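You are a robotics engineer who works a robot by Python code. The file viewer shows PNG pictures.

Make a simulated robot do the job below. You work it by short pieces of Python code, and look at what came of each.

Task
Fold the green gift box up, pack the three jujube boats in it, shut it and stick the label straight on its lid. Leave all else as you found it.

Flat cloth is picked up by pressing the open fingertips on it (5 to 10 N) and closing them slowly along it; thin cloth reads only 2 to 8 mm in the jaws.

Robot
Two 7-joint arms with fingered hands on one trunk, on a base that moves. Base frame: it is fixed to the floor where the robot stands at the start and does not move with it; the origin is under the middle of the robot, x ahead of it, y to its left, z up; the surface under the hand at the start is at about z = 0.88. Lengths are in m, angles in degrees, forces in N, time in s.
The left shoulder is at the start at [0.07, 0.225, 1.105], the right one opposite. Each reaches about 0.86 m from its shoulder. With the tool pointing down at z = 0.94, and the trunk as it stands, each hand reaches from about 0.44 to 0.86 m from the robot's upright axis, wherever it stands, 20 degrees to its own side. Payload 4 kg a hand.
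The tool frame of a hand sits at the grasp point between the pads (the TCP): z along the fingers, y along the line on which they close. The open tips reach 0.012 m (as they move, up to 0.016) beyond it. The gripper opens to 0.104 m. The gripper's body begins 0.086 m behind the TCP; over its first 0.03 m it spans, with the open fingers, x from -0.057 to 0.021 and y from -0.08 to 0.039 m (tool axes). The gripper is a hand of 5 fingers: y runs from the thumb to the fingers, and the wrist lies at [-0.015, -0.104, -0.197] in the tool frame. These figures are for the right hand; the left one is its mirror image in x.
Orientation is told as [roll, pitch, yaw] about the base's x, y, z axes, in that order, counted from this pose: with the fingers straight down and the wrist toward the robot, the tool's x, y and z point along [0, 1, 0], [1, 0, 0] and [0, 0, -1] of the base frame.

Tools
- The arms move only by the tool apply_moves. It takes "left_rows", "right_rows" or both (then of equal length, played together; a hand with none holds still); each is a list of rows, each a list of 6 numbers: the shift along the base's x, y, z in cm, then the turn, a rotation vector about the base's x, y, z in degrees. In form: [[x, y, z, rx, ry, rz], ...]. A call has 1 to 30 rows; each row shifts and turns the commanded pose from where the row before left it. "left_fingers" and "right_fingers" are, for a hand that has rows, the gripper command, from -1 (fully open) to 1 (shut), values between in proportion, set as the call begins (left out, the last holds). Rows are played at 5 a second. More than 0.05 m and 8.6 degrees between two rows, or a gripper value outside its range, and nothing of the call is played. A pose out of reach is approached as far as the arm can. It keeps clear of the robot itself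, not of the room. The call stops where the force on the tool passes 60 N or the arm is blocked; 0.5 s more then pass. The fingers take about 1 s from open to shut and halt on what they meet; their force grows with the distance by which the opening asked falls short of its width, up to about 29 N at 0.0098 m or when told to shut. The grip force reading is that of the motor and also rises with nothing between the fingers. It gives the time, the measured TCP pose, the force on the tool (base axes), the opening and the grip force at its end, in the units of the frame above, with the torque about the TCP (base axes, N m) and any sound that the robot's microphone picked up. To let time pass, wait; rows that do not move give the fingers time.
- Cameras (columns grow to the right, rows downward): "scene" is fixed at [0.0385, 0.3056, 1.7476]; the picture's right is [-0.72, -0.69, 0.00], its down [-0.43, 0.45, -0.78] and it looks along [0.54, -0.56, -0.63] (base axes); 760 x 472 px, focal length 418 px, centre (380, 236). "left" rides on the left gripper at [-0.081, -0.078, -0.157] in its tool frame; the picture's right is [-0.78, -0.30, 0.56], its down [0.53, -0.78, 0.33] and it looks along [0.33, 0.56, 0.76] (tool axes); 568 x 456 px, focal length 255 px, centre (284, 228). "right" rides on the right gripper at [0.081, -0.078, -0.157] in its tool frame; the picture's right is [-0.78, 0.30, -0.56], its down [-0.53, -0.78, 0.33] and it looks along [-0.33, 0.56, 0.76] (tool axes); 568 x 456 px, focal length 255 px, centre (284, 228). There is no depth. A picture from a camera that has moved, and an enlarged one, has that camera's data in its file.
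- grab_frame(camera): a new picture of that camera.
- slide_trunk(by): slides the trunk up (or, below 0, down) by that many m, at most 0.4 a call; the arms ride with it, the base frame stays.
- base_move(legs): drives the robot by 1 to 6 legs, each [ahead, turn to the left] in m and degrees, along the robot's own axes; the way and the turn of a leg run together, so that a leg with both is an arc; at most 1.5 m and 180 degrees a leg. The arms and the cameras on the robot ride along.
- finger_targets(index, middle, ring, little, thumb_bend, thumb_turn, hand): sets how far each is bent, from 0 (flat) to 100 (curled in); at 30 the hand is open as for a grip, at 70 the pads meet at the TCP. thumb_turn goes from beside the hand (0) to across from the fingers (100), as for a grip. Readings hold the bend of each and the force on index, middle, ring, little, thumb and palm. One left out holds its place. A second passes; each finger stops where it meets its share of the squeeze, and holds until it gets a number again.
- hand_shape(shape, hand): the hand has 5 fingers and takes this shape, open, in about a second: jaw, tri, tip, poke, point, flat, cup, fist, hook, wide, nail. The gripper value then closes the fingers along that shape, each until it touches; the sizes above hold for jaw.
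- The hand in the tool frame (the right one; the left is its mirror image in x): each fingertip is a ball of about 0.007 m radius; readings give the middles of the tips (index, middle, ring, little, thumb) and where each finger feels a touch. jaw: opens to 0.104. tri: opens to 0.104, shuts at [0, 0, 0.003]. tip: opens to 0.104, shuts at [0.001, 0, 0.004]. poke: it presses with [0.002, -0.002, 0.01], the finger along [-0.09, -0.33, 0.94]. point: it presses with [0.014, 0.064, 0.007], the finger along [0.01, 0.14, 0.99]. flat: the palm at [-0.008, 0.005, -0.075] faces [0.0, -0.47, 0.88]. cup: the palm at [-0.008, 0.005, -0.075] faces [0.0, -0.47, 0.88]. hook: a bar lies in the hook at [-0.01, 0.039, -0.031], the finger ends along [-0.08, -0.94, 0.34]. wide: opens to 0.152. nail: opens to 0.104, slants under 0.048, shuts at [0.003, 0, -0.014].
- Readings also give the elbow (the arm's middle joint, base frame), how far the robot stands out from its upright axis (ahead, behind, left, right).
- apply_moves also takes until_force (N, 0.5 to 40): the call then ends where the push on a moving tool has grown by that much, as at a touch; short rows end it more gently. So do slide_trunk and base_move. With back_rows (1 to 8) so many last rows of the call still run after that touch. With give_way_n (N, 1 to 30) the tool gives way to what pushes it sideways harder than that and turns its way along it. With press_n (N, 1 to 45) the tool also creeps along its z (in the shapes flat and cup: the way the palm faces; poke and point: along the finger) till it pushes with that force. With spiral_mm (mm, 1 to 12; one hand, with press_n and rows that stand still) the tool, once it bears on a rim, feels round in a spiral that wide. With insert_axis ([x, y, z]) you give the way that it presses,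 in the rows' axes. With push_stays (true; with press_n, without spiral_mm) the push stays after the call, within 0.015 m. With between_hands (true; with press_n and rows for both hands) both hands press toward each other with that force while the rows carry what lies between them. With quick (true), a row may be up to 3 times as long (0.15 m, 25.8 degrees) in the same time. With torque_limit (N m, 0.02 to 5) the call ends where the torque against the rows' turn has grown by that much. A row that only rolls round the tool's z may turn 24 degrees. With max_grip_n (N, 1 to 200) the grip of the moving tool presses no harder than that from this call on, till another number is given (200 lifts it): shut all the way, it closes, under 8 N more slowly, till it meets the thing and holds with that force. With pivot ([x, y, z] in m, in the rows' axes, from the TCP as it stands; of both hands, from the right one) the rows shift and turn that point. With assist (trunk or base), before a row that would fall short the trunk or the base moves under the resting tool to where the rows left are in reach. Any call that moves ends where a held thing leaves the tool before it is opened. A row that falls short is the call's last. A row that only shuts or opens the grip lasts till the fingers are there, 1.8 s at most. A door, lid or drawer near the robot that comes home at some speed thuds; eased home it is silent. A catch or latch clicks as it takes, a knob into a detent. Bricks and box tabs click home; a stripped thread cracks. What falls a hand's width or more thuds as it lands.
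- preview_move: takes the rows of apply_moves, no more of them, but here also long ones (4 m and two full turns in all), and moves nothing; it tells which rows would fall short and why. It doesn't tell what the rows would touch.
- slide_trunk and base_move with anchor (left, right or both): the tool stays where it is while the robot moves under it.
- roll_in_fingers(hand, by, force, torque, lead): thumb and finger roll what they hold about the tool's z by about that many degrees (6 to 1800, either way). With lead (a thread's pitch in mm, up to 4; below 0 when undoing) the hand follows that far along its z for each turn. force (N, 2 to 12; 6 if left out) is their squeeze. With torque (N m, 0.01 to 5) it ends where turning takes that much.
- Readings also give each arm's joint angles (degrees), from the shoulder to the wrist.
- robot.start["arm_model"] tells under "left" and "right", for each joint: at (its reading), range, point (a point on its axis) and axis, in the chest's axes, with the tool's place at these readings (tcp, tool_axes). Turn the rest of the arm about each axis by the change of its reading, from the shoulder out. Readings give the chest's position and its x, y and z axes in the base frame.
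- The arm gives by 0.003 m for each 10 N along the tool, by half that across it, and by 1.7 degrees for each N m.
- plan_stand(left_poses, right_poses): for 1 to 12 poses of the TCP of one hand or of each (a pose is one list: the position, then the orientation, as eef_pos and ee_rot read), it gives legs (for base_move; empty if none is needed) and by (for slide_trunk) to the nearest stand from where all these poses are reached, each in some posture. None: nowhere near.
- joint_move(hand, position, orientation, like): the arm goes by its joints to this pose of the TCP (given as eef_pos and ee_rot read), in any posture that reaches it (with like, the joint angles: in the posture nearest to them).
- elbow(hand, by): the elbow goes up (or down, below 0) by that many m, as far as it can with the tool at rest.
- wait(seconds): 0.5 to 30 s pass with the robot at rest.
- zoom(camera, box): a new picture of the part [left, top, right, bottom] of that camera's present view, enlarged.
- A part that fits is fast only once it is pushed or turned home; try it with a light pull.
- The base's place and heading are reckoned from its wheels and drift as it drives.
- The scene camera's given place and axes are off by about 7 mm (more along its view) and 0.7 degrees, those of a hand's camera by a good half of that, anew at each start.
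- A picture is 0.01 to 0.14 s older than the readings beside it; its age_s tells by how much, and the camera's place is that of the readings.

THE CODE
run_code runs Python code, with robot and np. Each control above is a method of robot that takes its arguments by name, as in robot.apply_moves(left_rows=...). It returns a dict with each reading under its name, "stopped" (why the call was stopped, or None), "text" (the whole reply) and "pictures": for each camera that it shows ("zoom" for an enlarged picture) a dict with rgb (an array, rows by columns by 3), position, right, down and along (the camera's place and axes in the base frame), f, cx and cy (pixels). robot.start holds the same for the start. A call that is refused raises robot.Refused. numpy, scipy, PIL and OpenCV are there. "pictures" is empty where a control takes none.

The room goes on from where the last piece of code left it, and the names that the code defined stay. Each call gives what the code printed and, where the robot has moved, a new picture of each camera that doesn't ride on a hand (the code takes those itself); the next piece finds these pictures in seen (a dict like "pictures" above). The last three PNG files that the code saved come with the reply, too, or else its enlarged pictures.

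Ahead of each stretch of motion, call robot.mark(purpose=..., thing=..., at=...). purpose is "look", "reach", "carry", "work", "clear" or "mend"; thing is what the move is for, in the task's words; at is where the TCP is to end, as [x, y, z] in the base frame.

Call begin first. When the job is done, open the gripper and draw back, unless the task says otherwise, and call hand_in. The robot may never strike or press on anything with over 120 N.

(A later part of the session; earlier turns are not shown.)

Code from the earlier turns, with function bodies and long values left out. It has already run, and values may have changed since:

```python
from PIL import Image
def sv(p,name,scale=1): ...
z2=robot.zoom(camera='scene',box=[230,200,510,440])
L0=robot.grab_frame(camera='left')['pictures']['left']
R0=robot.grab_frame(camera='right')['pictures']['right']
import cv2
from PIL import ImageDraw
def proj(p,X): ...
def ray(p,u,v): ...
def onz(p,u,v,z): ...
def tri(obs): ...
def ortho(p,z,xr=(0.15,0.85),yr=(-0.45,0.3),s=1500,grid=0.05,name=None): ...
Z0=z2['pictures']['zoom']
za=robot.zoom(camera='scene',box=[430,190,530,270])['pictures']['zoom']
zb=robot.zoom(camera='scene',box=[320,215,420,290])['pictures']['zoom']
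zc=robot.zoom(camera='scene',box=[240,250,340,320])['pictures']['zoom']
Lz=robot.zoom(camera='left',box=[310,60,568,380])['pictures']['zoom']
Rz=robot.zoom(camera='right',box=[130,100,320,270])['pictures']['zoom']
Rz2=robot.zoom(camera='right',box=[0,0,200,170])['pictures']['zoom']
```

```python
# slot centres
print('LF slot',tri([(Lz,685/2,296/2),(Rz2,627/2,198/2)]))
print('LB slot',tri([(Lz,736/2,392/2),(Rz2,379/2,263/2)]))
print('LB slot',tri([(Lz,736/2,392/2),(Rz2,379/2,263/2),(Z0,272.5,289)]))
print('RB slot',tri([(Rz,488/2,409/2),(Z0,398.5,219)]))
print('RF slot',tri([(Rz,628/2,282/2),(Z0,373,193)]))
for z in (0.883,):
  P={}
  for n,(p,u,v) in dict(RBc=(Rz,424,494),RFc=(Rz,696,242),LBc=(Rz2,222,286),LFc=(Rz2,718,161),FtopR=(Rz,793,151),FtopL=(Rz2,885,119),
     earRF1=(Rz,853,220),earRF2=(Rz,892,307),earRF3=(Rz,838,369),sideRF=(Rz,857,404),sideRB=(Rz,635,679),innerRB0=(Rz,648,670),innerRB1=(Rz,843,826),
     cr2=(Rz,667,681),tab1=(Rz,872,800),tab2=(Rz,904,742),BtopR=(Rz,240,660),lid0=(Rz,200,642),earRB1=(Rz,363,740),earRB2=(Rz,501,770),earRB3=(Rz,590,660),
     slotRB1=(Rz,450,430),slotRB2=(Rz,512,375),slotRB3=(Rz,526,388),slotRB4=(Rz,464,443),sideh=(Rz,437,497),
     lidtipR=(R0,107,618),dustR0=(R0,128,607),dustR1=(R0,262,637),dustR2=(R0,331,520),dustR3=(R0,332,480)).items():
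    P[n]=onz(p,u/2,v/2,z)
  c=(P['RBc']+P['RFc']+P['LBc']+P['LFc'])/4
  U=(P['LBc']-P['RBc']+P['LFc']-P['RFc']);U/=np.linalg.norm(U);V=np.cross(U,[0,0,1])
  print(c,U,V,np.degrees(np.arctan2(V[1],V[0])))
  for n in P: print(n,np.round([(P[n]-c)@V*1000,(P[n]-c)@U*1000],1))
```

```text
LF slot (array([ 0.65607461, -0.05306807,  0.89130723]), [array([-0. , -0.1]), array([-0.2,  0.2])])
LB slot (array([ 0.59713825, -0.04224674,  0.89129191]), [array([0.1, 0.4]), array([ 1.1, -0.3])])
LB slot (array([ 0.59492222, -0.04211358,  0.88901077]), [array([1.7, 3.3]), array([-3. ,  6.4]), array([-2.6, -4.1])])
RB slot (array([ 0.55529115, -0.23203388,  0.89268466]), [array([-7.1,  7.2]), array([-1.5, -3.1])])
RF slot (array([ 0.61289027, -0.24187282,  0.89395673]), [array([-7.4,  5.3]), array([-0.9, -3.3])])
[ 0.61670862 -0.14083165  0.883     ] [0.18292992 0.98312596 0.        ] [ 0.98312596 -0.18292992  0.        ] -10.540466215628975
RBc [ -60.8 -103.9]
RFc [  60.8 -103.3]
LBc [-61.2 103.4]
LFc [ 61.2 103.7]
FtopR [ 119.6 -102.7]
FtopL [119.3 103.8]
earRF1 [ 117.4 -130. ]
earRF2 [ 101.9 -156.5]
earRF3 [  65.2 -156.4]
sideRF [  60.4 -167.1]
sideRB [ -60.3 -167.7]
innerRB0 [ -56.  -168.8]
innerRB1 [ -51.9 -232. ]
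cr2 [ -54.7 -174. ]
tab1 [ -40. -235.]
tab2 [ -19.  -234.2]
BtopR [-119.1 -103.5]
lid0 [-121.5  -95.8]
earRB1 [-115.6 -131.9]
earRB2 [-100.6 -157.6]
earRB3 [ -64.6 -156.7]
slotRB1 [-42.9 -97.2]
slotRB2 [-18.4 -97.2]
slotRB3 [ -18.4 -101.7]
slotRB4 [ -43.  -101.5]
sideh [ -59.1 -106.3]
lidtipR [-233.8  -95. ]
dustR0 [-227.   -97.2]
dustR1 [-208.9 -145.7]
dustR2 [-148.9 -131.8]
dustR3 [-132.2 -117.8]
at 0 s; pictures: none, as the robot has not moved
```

```python
from scipy.spatial.transform import Rotation as Rot, Slerp
R00=np.array([[0,1,0],[1,0,0],[0,0,-1.]]).T
def Rr(rpy): return Rot.from_euler('xyz',rpy,degrees=True).as_matrix()@R00
def rpy(R): return Rot.from_matrix(R@R00.T).as_euler('xyz',degrees=True)
def rv(v): return Rot.from_rotvec(np.radians(v)).as_matrix()
ST=dict(robot.start)
def upd(r):
    for k,v in r.items():
        if k not in('pictures','text'): ST[k]=v
    return r
def pose(h): return np.array(ST[h+'_eef_pos'],float),Rr(ST[h+'_ee_rot'])
def tips(h):
    p,R=pose(h); return p+np.array(ST[h+'_fingertips'])@R.T
BOX=dict(c=np.array([0.6089,-0.1427,0.891]),yaw=-10.5)
def RB(): return rv([0,0,BOX['yaw']])
def W(v,u,h): return BOX['c']+RB()@np.array([v,u,h])/1000.
def B(X): return np.round((np.asarray(X)-BOX['c'])@RB()*1000,1)
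def O(yaw=0,pitch=0,roll=0): return Rr([roll,pitch,yaw+BOX['yaw']])
def at(X,R,pt=(0,0,0)): return (np.asarray(X)-R@np.asarray(pt,float),R)
def nrows(a,b,step,ang):
    return max(1,int(np.ceil(max(np.linalg.norm(b[0]-a[0])/step,np.degrees(Rot.from_matrix(b[1]@a[1].T).magnitude())/ang)-1e-6)))
def seg(a,b,n):
    dp=(b[0]-a[0])/n*100; dr=np.degrees(Rot.from_matrix(b[1]@a[1].T).as_rotvec())/n
    return [[float(x) for x in list(dp)+list(dr)] for _ in range(n)]
def plan(left=None,right=None,step=0.04,ang=8,start=None):
    H={h:w for h,w in (('left',left),('right',right)) if w}
    cur={h:(start[h] if start and h in start else pose(h)) for h in H}; rows={h:[] for h in H}
    for i in range(max(len(w) for w in H.values())):
        tg={h:H[h][min(i,len(H[h])-1)] for h in H}
        n=max(nrows(cur[h],tg[h],step,ang) for h in H)
        for h in H: rows[h]+=seg(cur[h],tg[h],n); cur[h]=tg[h]
    return {h+'_rows':rows[h] for h in H}
def show(r=None,hs=('left','right')):
    if r is not None:
        print('stopped:',r['stopped'],'t',r.get('t'))
        for l in r['text'].split('\n'):
            k=l.split(':')[0]
            if not(k.startswith('left_') or k.startswith('right_') or k in('t','trunk travel left (down, up)','robot x, y, heading','stands out','chest position','chest axes')): print('  >',l)
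    for h in hs:
        print(h,'tcpB',B(ST[h+'_eef_pos']),'rot',ST[h+'_ee_rot'],'F(box)',np.round(np.array(ST[h+'_ft_force'])@RB(),1),'gap',ST[h+'_finger_gap'],'ff',ST[h+'_finger forces'])
        t=tips(h); print('   index',B(t[0]),'mid',B(t[1]),'thumb',B(t[4]),'q',ST[h+'_joint angles'])
def go(left=None,right=None,step=0.04,ang=8,quiet=False,**kw):
    rows=plan(left,right,step,ang); n=len(list(rows.values())[0])
    for i in range(0,n,30):
        r=upd(robot.apply_moves(**{k:v[i:i+30] for k,v in rows.items()},**kw))
        if r['stopped']: break
    if not quiet: show(r,[h for h,w in (('left',left),('right',right)) if w])
    return r
def pv(left=None,right=None,start=None):
    rows=plan(left,right,step=10,ang=170,start=start); r=robot.preview_move(**rows); print(r['text']); return r
def cam(c,name=None,box=None,scale=1.5):
    p=robot.grab_frame(camera=c)['pictures'][c] if box is None else robot.zoom(camera=c,box=[int(b) for b in box])['pictures']['zoom']
    if name: sv(p,name,scale)
    return p
CUR={}
def look(c,X,half,name=None,scale=1.5):
    p=cam(c); u,v=proj(p,X); Hh,Ww=p['rgb'].shape[:2]; hw=half*Ww/Hh
    u=np.clip(u,hw,Ww-hw); v=np.clip(v,half,Hh-half)
    return cam(c,name,[u-hw,v-half,u+hw,v+half],scale)
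PTL=np.array([-0.014,0.064,0.007]); PTR=np.array([0.014,0.064,0.007])
for yw in (-45,-60,-90):
    pv(left=[at(W(-35,60,40),O(yw),PTL),at(W(-35,60,0),O(yw),PTL)])
for pt in (0,15,30):
    pv(right=[at(W(125,-40,40),O(0,pt),[0,0.03,0]),at(W(125,-40,0),O(0,pt),[0,0.03,0])])
```

```text
every row is in reach
left fingertips at the last pose, as now bent (base frame): [[0.588, -0.067, 0.895], [0.603, -0.059, 0.894], [0.618, -0.05, 0.898], [0.628, -0.039, 0.917], [0.527, 0.032, 0.897]]
every row is in reach
left fingertips at the last pose, as now bent (base frame): [[0.591, -0.069, 0.895], [0.607, -0.064, 0.894], [0.624, -0.059, 0.898], [0.637, -0.051, 0.917], [0.557, 0.044, 0.897]]
every row is in reach
left fingertips at the last pose, as now bent (base frame): [[0.594, -0.072, 0.895], [0.611, -0.076, 0.894], [0.627, -0.081, 0.898], [0.643, -0.08, 0.917], [0.621, 0.042, 0.897]]
every row is in reach
right fingertips at the last pose, as now bent (base frame): [[0.753, -0.204, 0.888], [0.751, -0.221, 0.887], [0.748, -0.237, 0.891], [0.743, -0.252, 0.91], [0.637, -0.188, 0.889]]
every row is in reach
right fingertips at the last pose, as now bent (base frame): [[0.751, -0.203, 0.881], [0.749, -0.22, 0.88], [0.747, -0.237, 0.884], [0.747, -0.252, 0.902], [0.639, -0.189, 0.912]]
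every row is in reach
right fingertips at the last pose, as now bent (base frame): [[0.748, -0.203, 0.874], [0.745, -0.22, 0.873], [0.744, -0.237, 0.876], [0.749, -0.253, 0.894], [0.648, -0.19, 0.934]]
at 0 s; pictures: scene
```

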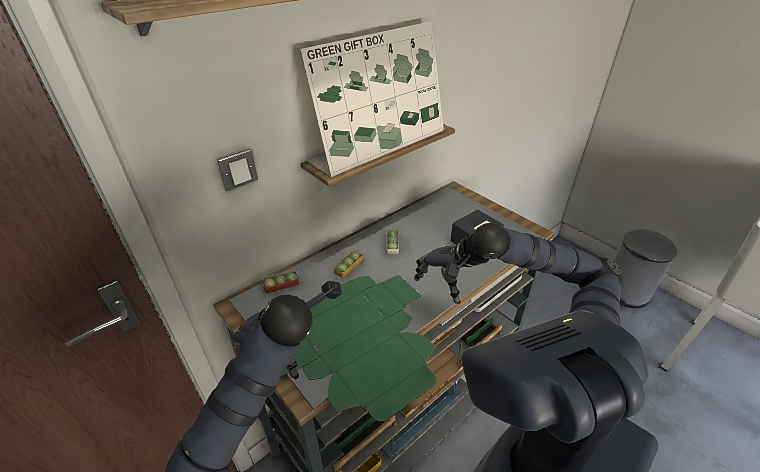

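```python
robot.mark(purpose='reach',thing='green gift box',at=[float(x) for x in at(W(-35,60,0),O(-70),PTL)[0]])
r=upd(robot.hand_shape(shape='point',hand='left'))
r=upd(robot.hand_shape(shape='nail',hand='right'))
print(r['text'])
cam('left','a.png'); cam('right','b.png'); cam('scene','c.png',[400,215,510,310])
```

```text
t: 2.5
left_eef_pos: [0.5152, 0.0946, 1.0784]
left_ee_rot: [0.0, 0.0, 0.0]
left_ft_force: [0.4, -0.1, -0.4]
left_torque: [-0.04, -0.05, -0.01]
left_finger_gap: 0.0
left_gripper_force: 0.1
left_shape: point
left_bend: [29.0, 100.0, 100.0, 100.0, 99.0, 87.0]
left_finger forces: [0.0, 0.0, 0.0, 0.0, 0.0, 0.1]
left_fingertips: [[-0.0143, 0.0593, 0.0027], [0.0109, -0.0074, -0.0578], [0.0251, -0.0105, -0.0636], [0.0373, -0.0097, -0.0673], [-0.018, 0.0314, -0.0267]]
left_joint angles: [85.6, 26.6, -51.7, 110.4, 58.5, -115.2, 64.0]
left_elbow: [0.3725, 0.3578, 1.0938]
right_eef_pos: [0.4373, -0.315, 1.0079]
right_ee_rot: [-0.1, 0.0, -0.1]
right_ft_force: [0.5, -1.0, 0.1]
right_torque: [-0.02, 0.02, 0.02]
right_finger_gap: 0.1033
right_gripper_force: 0.0
right_shape: nail
right_bend: [31.0, 90.0, 92.0, 92.0, 30.0, 97.0]
right_finger forces: [0.1, 0.1, 0.0, 0.0, 0.0, 0.0]
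right_fingertips: [[0.0003, 0.0581, 0.0032], [-0.0084, -0.004, -0.0419], [-0.0247, -0.0083, -0.0499], [-0.0355, -0.009, -0.056], [-0.0001, -0.0598, 0.0019]]
right_joint angles: [56.1, 76.5, -30.1, 131.5, 73.5, -90.8, 47.1]
right_elbow: [0.1506, -0.5444, 1.0705]
trunk travel left (down, up): [-0.6, 0.34]
robot x, y, heading: [-0.0017, 0.001, 0.0]
stands out: [0.584, 0.27, 0.434, 0.619]
chest position: [0.0002, 0.0004, 1.1047]
chest axes: [[1.0, 0.0, -0.0001], [0.0, 1.0, 0.0001], [0.0001, -0.0001, 1.0]]
at 2 s; pictures: scene, a.png, b.png, c.png
```

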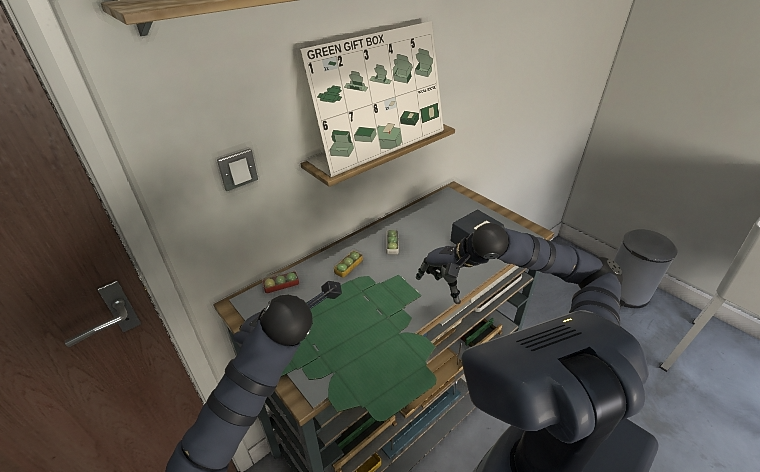

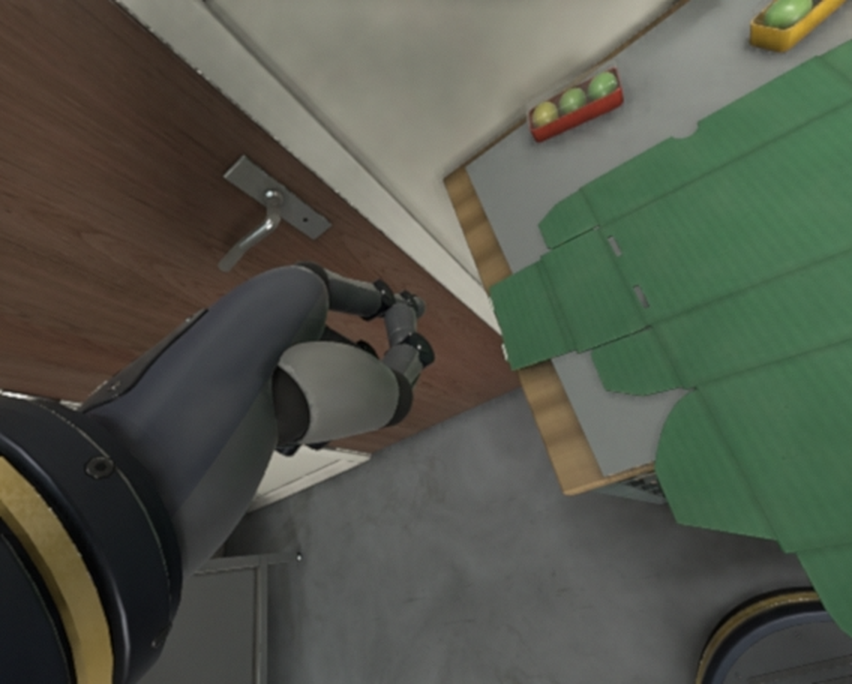

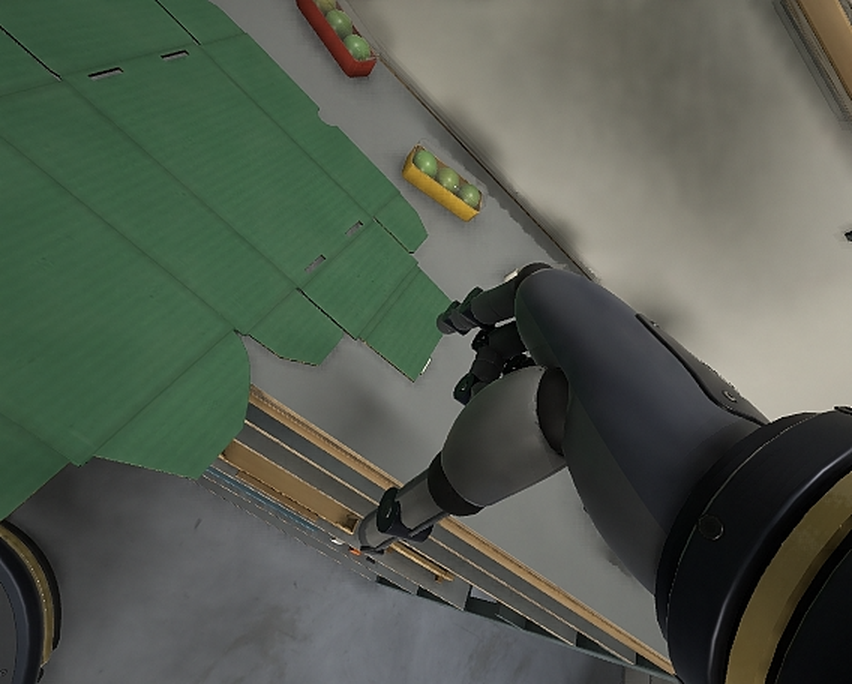

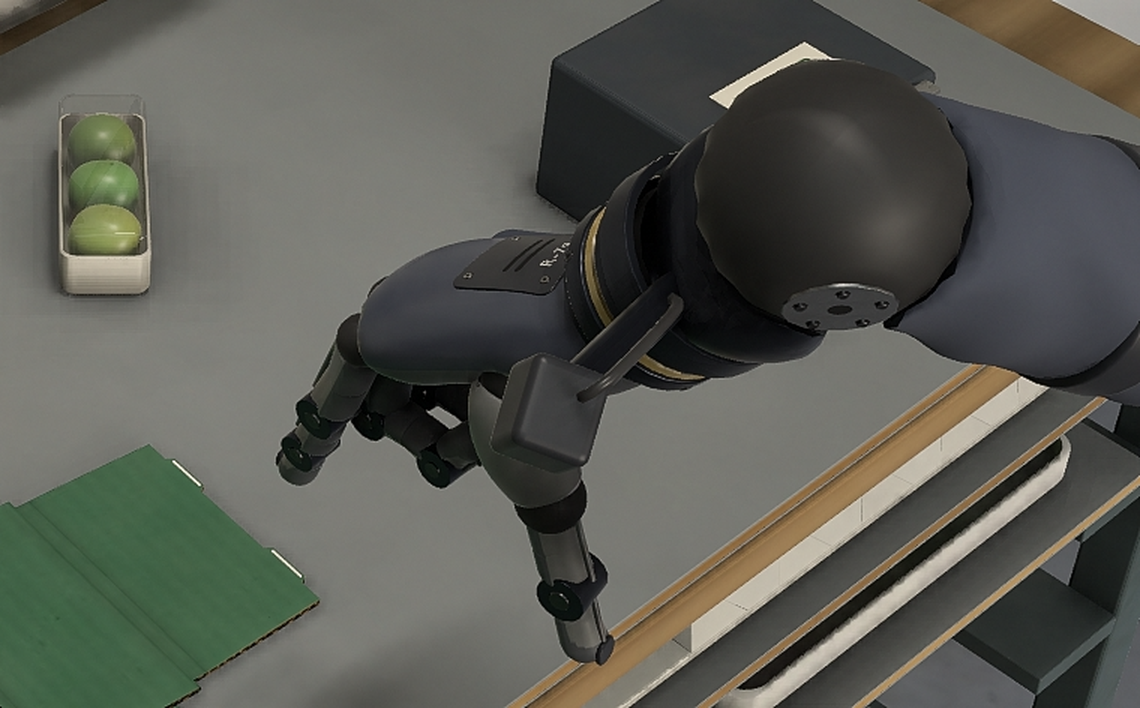

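```python
def mk(purpose,thing,P): robot.mark(purpose=purpose,thing=thing,at=[float(round(x,4)) for x in (P[0] if isinstance(P,tuple) else P)])
PTL=np.array([-0.0143,0.0593,0.0027])
Lh=at(W(-38,58,25),O(-60),PTL)
Rh=at(W(130,-32,35),O(0,12),[0.002,0.024,-0.005])
mk('reach','green gift box',Rh)
go(left=[Lh],right=[Rh],right_fingers=0.25)
print(ST['right_fingertips'],ST['right_bend'])
cam('left','a.png'); cam('right','b.png'); look('scene',W(110,-30,30),35,'c.png')
```

```text
stopped: None t 5.0
  > left joints allow a turn about the tool's z of: [80.0, -170.0]
  > right joints allow a turn about the tool's z of: [60.0, -70.0]
left tcpB [-57.  115.6  27.6] rot [0.1, 0.2, -70.3] F(box) [ 0.3 -0.6  0.3] gap 0.0 ff [0.0, 0.0, 0.1, 0.0, 0.0, 0.1]
   index [-39.6  57.2  24.7] mid [-51.3 127.3  85.4] thumb [-56.8  79.3  54.2] q [71.5, 19.3, -60.2, 83.7, 77.6, -74.4, -14.0]
right tcpB [104.8 -37.1  32. ] rot [0.2, 12.0, -10.2] F(box) [-0.2 -0.   0. ] gap 0.0389 ff [0.1, 0.0, 0.0, 0.0, 0.0, 0.1]
   index [134.2 -35.5  40.7] mid [110.7 -46.4  79.2] thumb [ 80.9 -35.4  52.3] q [75.9, 21.4, -52.4, 60.3, 45.6, -90.2, 36.8]
[[0.0015, 0.0269, -0.0146], [-0.0091, -0.0041, -0.0474], [-0.0254, -0.0069, -0.0551], [-0.036, -0.0087, -0.0629], [0.0019, -0.0276, -0.0149]] [65.0, 93.0, 95.0, 96.0, 44.0, 100.0]
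at 5 s; pictures: scene, a.png, b.png, c.png
```

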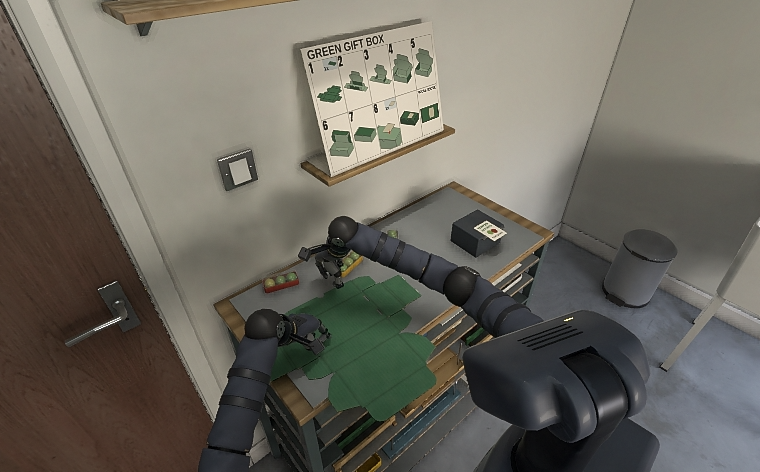

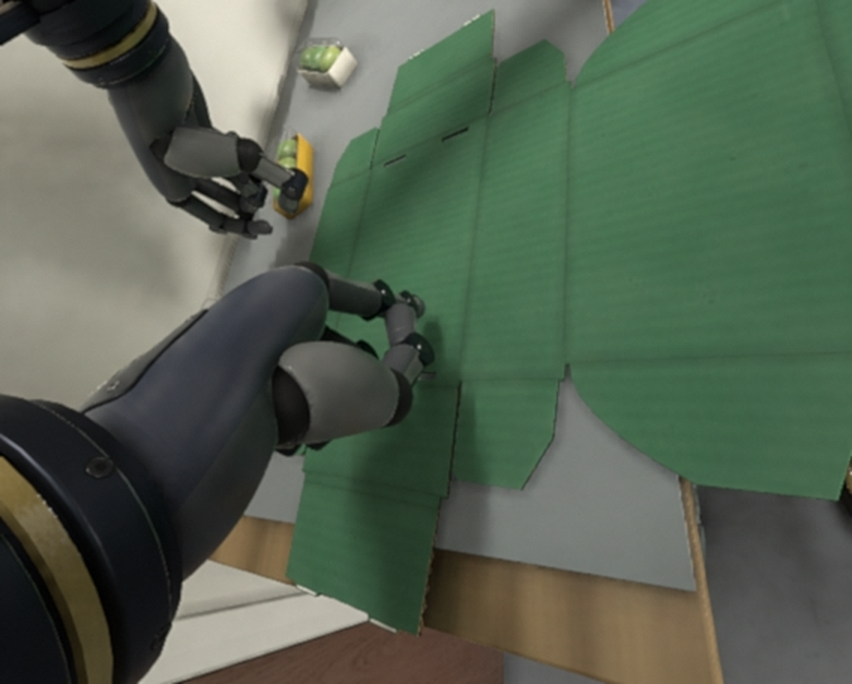

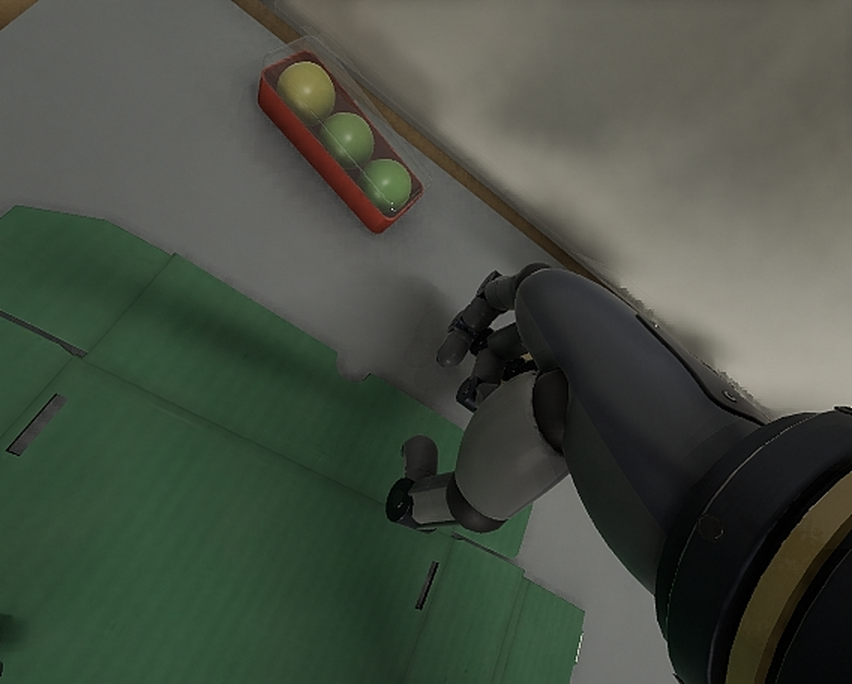

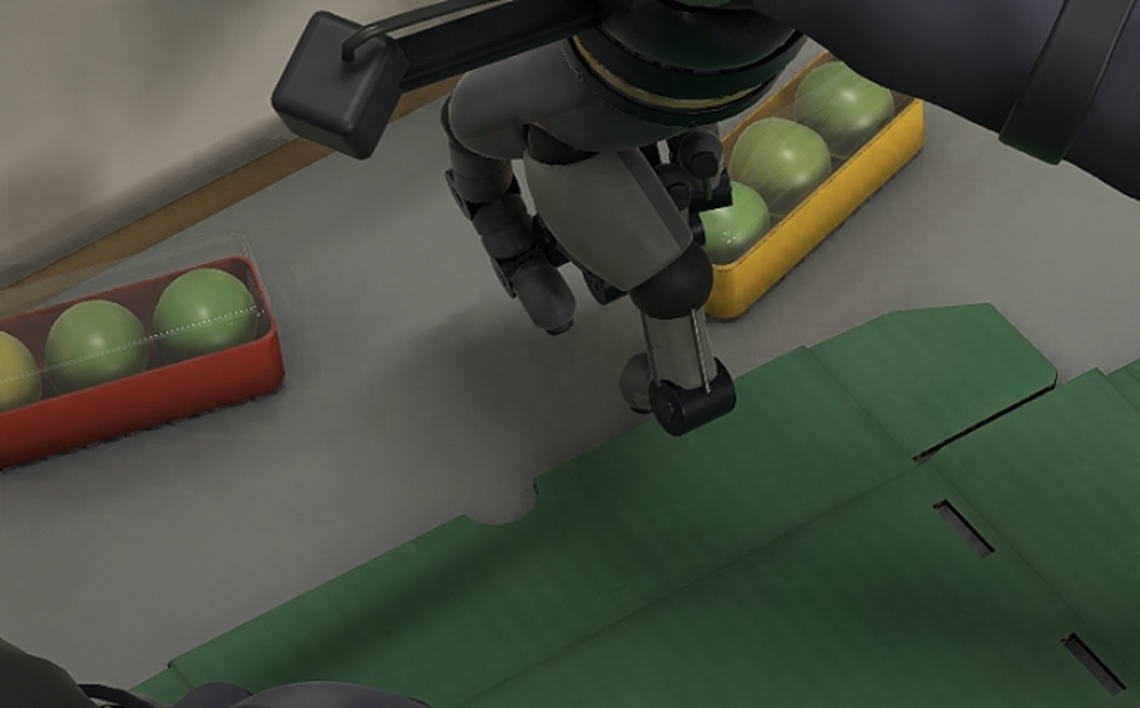

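```python
L1=cam('left');R1=cam('right');S1=cam('scene')
a=look('left',tips('right')[0],45,'a.png')
lab=cam('scene','b.png',[440,200,520,262])
b=look('right',tips('right')[0],60,'c.png')
for n,(u,v) in dict(FtopL=(176,253),LFc=(85,356),n1=(337,351),n2=(370,374)).items(): print(n,B(onz(R1,u/1.5,v/1.5,0.891)))
for n,(u,v) in dict(LBc=(461,379),RBc=(488,115),lidL=(568,364),lidR=(571,84)).items(): print(n,B(onz(L1,u/1.5,v/1.5,0.891)))
```

```text
FtopL [116.5  98.4   0. ]
LFc [59.8 98.2  0. ]
n1 [117.2  11.2   0. ]
n2 [116.  -11.1   0. ]
LBc [-56.7  90.9   0. ]
RBc [ -55.9 -107.2    0. ]
lidL [-115.5   84.5    0. ]
lidR [-114.4 -101.7    0. ]
at 5 s; pictures: a.png, b.png, c.png
```

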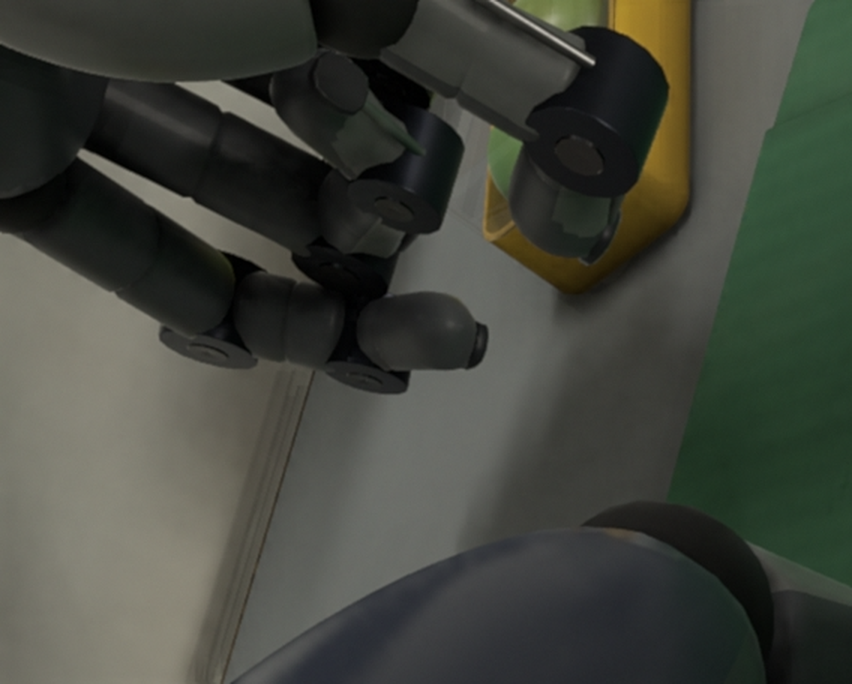

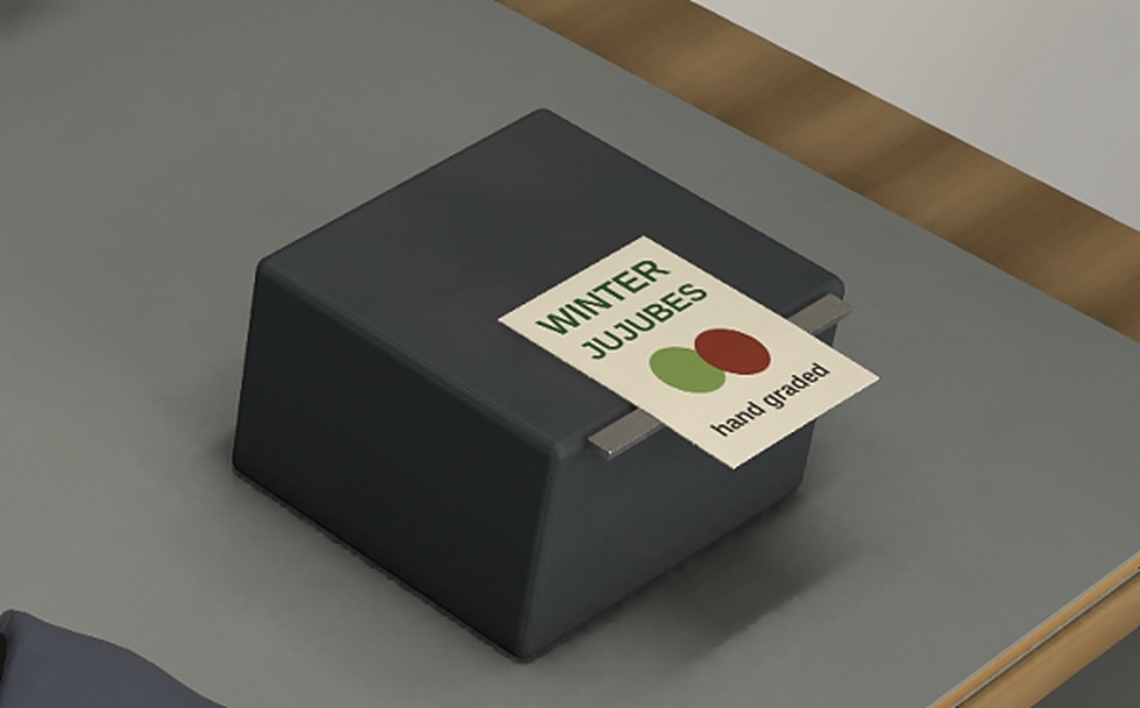

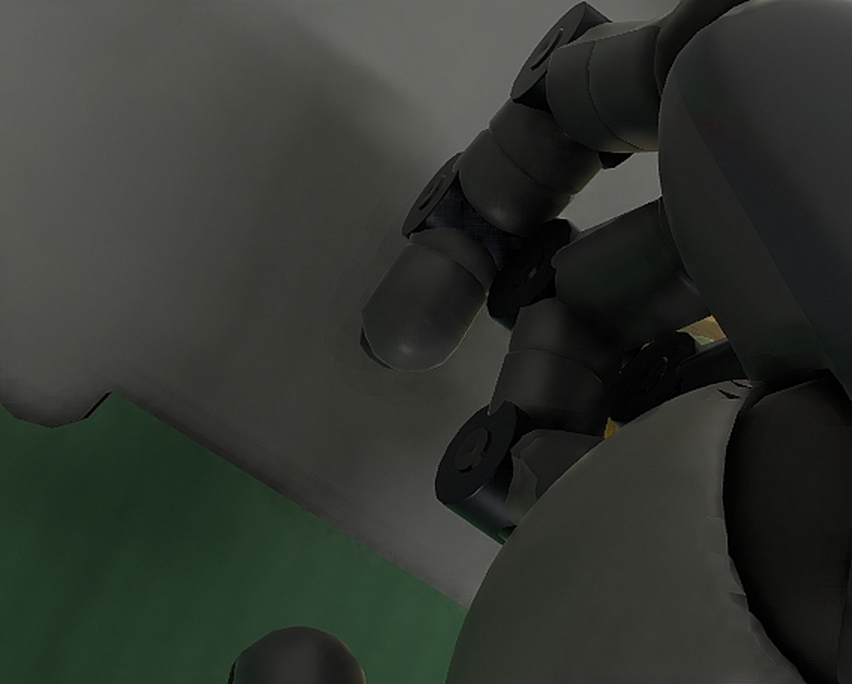

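```python
def rel(h,d,rot=(0,0,0)):
    p,R=pose(h); return (p+RB()@np.array(d)/1000., rv(RB()@np.array(rot,float))@R)
mk('work','green gift box',rel('left',[0,0,-18]))
go(left=[rel('left',[0,0,-28])],step=0.005,until_force=3)
r=upd(robot.apply_moves(left_rows=[[0]*6]*4,press_n=9,push_stays=True)); show(r,['left'])
mk('reach','green gift box',rel('right',[0,0,-36]))
go(right=[rel('right',[-1,0,-22])],quiet=True)
go(right=[rel('right',[0,0,-26])],step=0.004,until_force=2.5)
a=look('left',tips('right')[0],45,'a.png')
b=look('right',tips('right')[0],60,'c.png')
```

```text
stopped: stopped in row 6 (left hand): the force on the tool changed by as much as was asked; the commanded pose now lies on the row's line, as far along as the tool got t 6.7
  > left joints allow a turn about the tool's z of: [80.0, -180.0]
  > stopped in row 6 (left hand): the force on the tool changed by as much as was asked; the commanded pose now lies on the row's line, as far along as the tool got
left tcpB [-54.6 116.6   8.2] rot [0.0, 0.0, -70.4] F(box) [ 0.5  0.2 -0.3] gap 0.096 ff [0.0, 0.0, 0.1, 0.0, 0.0, 0.1]
   index [-34.3  54.6   9.1] mid [-48.8 128.5  66. ] thumb [-54.4  80.4  34.9] q [69.5, 19.5, -60.5, 83.5, 76.7, -72.7, -15.1]
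stopped: None t 8.0
  > left joints allow a turn about the tool's z of: [80.0, -170.0]
left tcpB [-55.6 117.3   4.4] rot [-0.2, -1.1, -70.3] F(box) [0.3 2.4 7.2] gap 0.096 ff [7.2, 0.1, 0.1, 0.0, 0.1, 0.1]
   index [-35.5  55.9   6.8] mid [-50.3 130.3  62. ] thumb [-55.6  81.6  31.8] q [68.6, 19.7, -60.3, 83.6, 76.5, -71.6, -15.5]
stopped: stopped in row 6 (right hand): the force on the tool changed by as much as was asked; the commanded pose now lies on the row's line, as far along as the tool got t 10.3
  > right joints allow a turn about the tool's z of: [60.0, -70.0]
  > stopped in row 6 (right hand): the force on the tool changed by as much as was asked; the commanded pose now lies on the row's line, as far along as the tool got
right tcpB [102.4 -35.9  -1.6] rot [0.1, 11.8, -10.4] F(box) [ 0.9 -0.3  0.4] gap 0.0388 ff [0.9, 0.0, 0.1, 0.0, 0.1, 0.1]
   index [131.7 -34.4   7.2] mid [108.1 -45.1  45.6] thumb [ 78.4 -34.1  18.6] q [72.1, 21.8, -52.7, 61.3, 44.0, -87.0, 37.8]
at 10 s; pictures: scene, a.png, c.png
```

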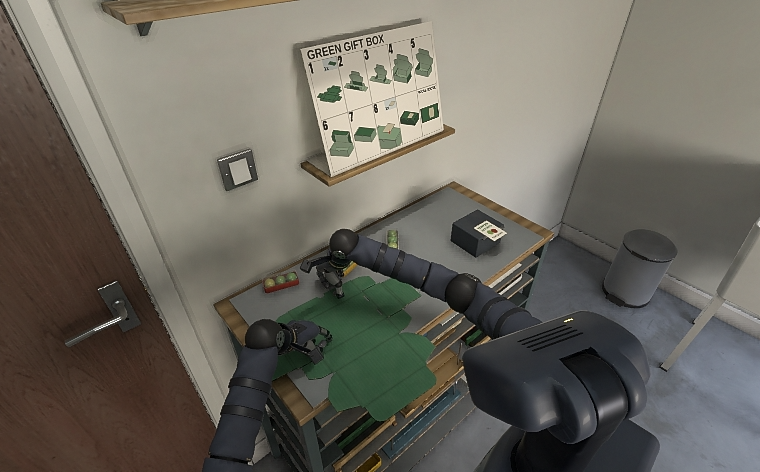

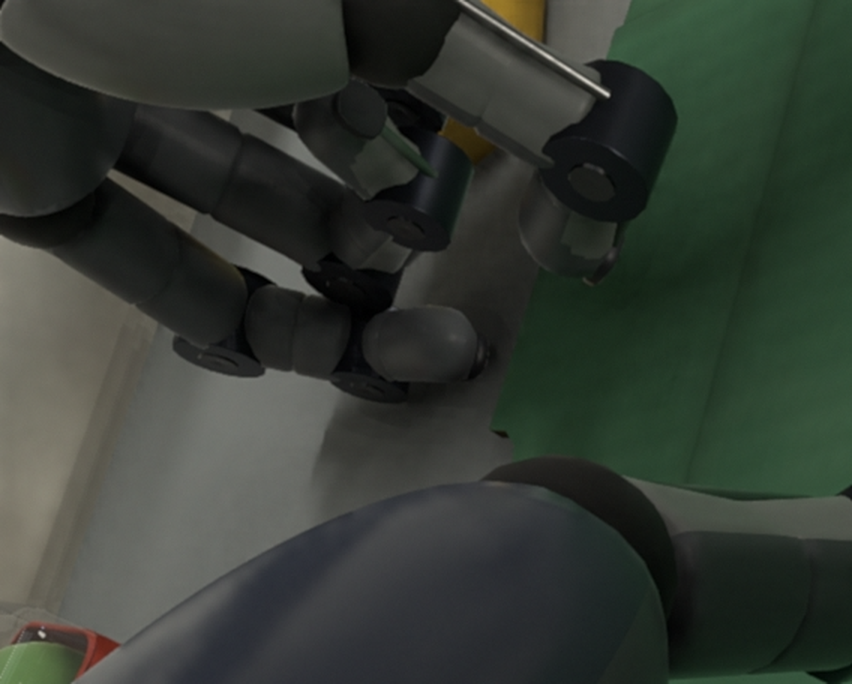

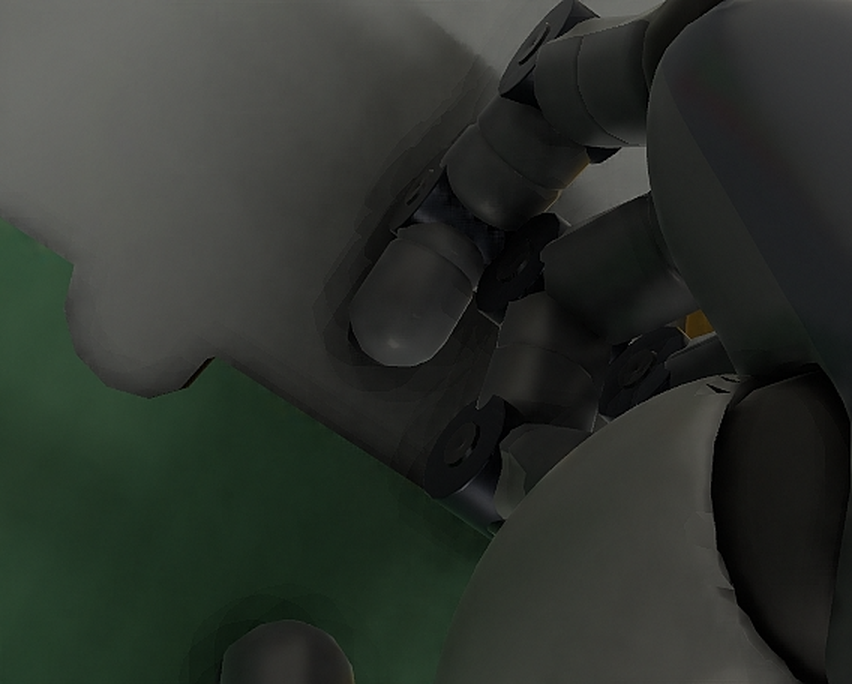

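```python
mk('work','green gift box',rel('right',[-17,0,0]))
go(right=[rel('right',[-3,0,-0.8]),rel('right',[-17,0,-0.8])],step=0.003,until_force=8)
show(None,['left'])
a=look('left',tips('right')[0],45,'a.png')
b=look('right',tips('right')[0],60,'c.png')
```

```text
stopped: None t 12.2
  > right joints allow a turn about the tool's z of: [70.0, -70.0]
right tcpB [ 87.4 -36.3  -1.5] rot [0.2, 11.5, -10.3] F(box) [ 5.7 -1.2  5.4] gap 0.0402 ff [7.2, 0.1, 0.0, 0.1, 0.0, 0.0]
   index [117.9 -36.4   5.4] mid [ 92.8 -45.5  45.7] thumb [ 63.3 -34.5  18.6] q [70.3, 23.9, -52.3, 67.2, 43.8, -88.9, 40.4]
left tcpB [-53.6 114.9   4.1] rot [-0.2, -1.4, -70.3] F(box) [-0.6  2.1 10. ] gap 0.0001 ff [9.8, 0.0, 0.0, 0.0, 0.1, 0.1]
   index [-34.1  53.3   5.4] mid [-48.5 128.   61.7] thumb [-53.6  79.3  31.6] q [68.3, 19.8, -60.1, 83.7, 76.5, -71.2, -15.7]
at 12 s; pictures: scene, a.png, c.png
```

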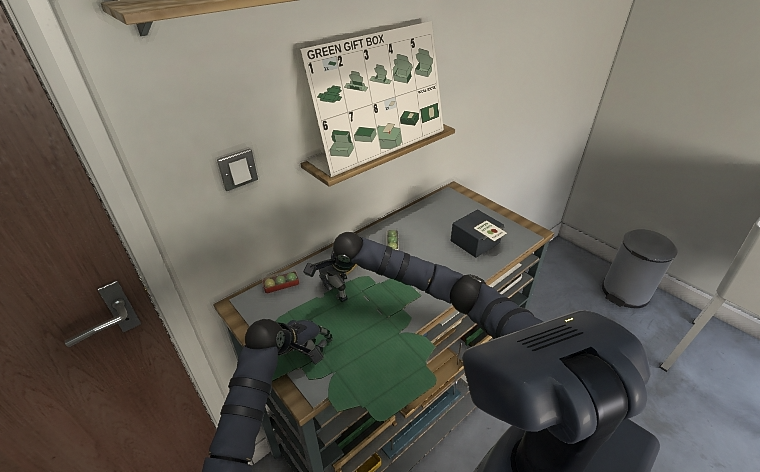

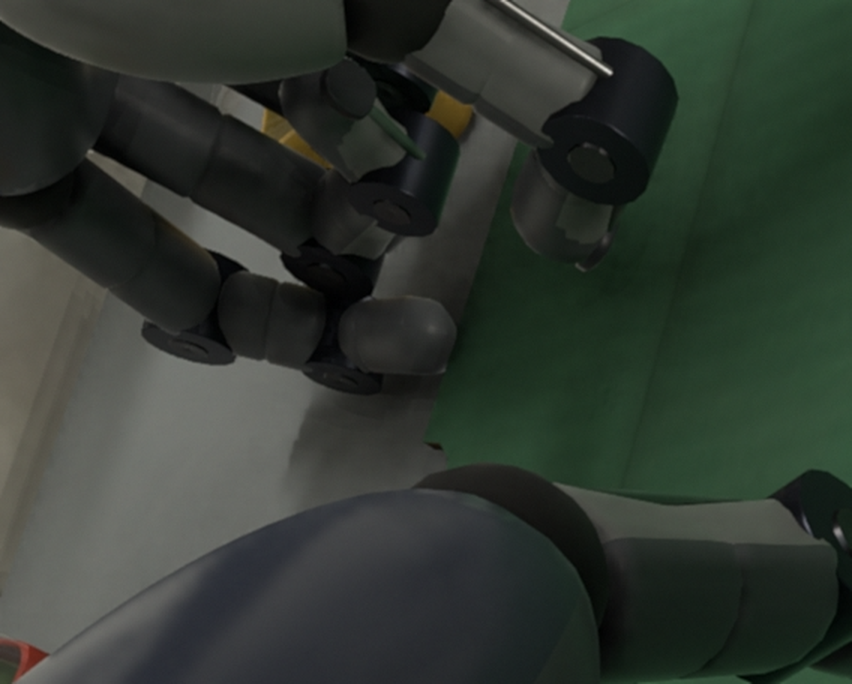

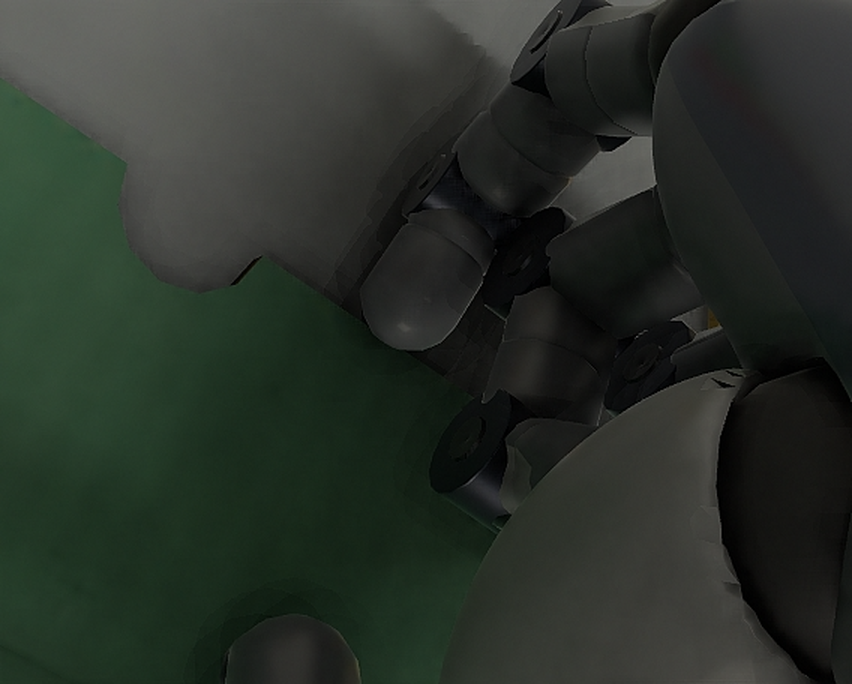

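```python
def arcrel(h,r,th0,th1,n,ax):
    out=[]
    for th in np.radians(np.linspace(th0,th1,n+1)[1:]):
        a=r*(np.cos(th)-np.cos(np.radians(th0))); b=r*(np.sin(th)-np.sin(np.radians(th0)))
        out.append(rel(h,[a*ax[0],a*ax[1],b]))
    return out
wp=arcrel('right',55,0,40,6,(1,0))
mk('work','green gift box',wp[-1])
go(right=wp)
show(None,['left'])
a=look('left',tips('right')[0],90,'a.png')
b=look('right',tips('right')[0],120,'c.png')
```

```text
stopped: None t 13.9
  > right joints allow a turn about the tool's z of: [70.0, -80.0]
right tcpB [ 71.4 -37.6  30.7] rot [0.1, 11.9, -10.4] F(box) [ 0.5 -0.1 -0.2] gap 0.039 ff [0.1, 0.0, 0.0, 0.0, 0.1, 0.0]
   index [100.7 -36.3  38.3] mid [ 77.1 -46.8  77.9] thumb [ 47.4 -35.8  51. ] q [72.0, 25.0, -50.9, 71.7, 45.1, -94.3, 41.7]
left tcpB [-55.  115.2   5. ] rot [-0.1, -1.4, -70.3] F(box) [-2.3  0.6  9.7] gap 0.0001 ff [8.8, 0.0, 0.1, 0.0, 0.0, 0.0]
   index [-35.9  54.8   5.4] mid [-49.9 128.4  62.6] thumb [-55.1  79.6  32.5] q [68.4, 19.7, -60.2, 83.6, 76.6, -71.3, -15.8]
at 14 s; pictures: scene, a.png, c.png
```

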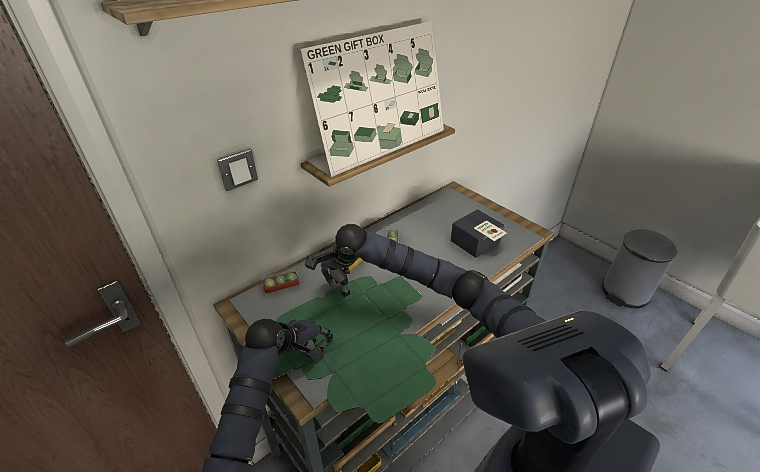

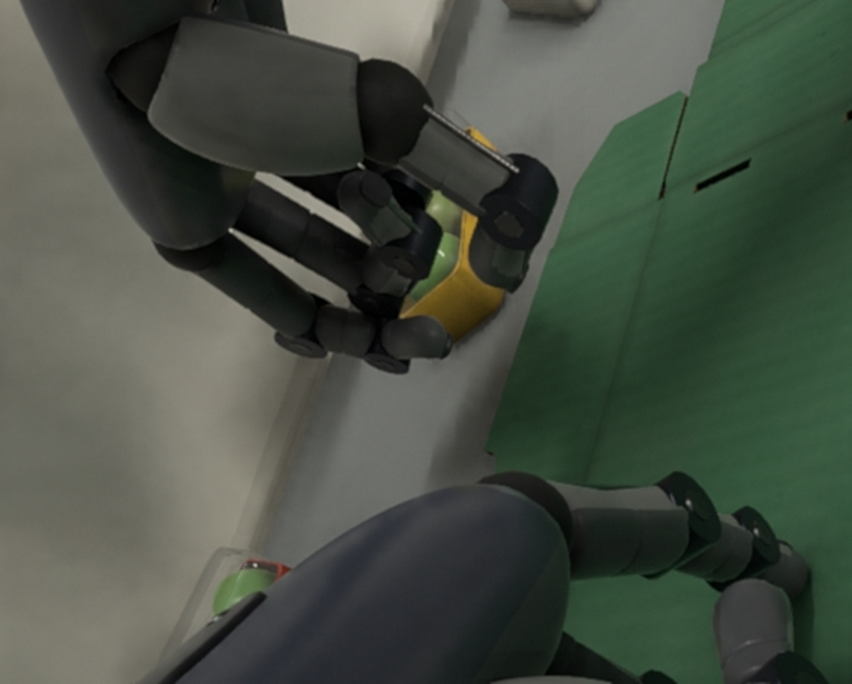

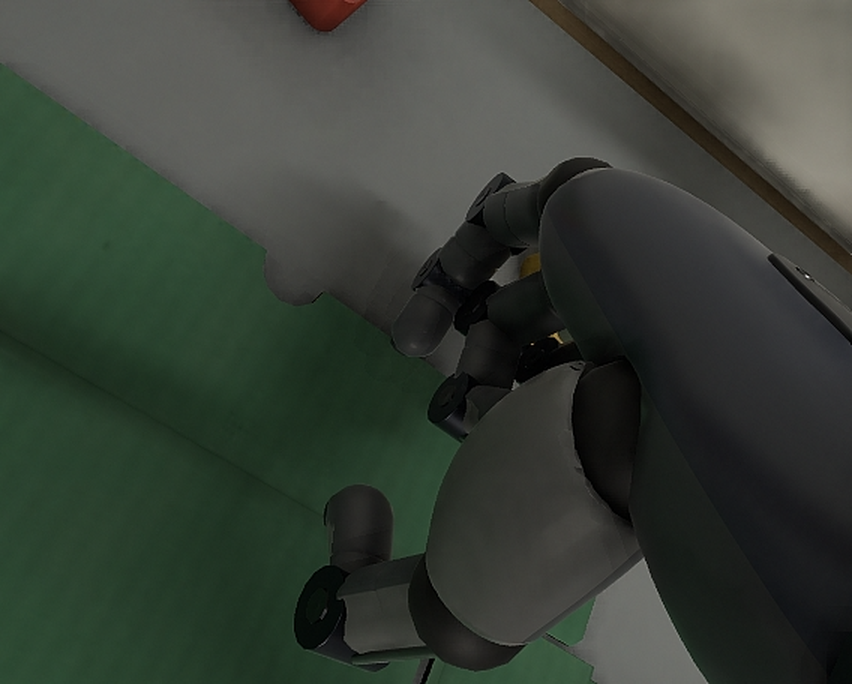

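```python
# model of the flat blank in box mm (v,u)
def blank_lines():
    Ls=[]
    for s in (1,-1):
        Ls+=[[(59.5,s*101),(116.5,s*101),(114,s*127),(99,s*153),(63,s*153),(60,s*103)],
             [(-59.5,s*101),(-116.5,s*101),(-113,s*127),(-98,s*153),(-63,s*153),(-60,s*103)],
             [(58.7,s*103.3),(58.7,s*163),(-58.7,s*163),(-58.7,s*103.3),(58.7,s*103.3)],
             [(54,s*169),(50.5,s*225.5),(-50.5,s*225.5),(-54,s*169),(54,s*169)],
             [(-118,s*93),(-227.5,s*93)]]
        for q in (1,-1): Ls+=[[(q*18,s*94.5),(q*42,s*94.5),(q*42,s*99),(q*18,s*99),(q*18,s*94.5)]]
    Ls+=[[(59.5,101),(59.5,-101)],[(-59.5,101),(-59.5,-101)],[(116.5,101),(116.5,-101)],[(-117,101),(-117,-101)],[(-227.5,93),(-227.5,-93)]]
    return [[(a,b,0) for a,b in l] for l in Ls]
def overlay(p,lines,name,scale=2,col=(255,0,0)):
    im=Image.fromarray(p['rgb']); im=im.resize((int(im.width*scale),int(im.height*scale)),Image.LANCZOS); d=ImageDraw.Draw(im)
    for l in lines:
        X=np.array([W(*q) for q in l])
        if (((X-p['position'])@p['along'])<0.02).any(): continue
        d.line([tuple(x) for x in proj(p,X)*scale],fill=col)
    im.save(name)
L2=cam('left');R2=cam('right')
overlay(L2,blank_lines(),'a.png');overlay(R2,blank_lines(),'b.png'); overlay(L1,blank_lines(),'c.png')
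```

```text
at 14 s; pictures: a.png, b.png, c.png
```

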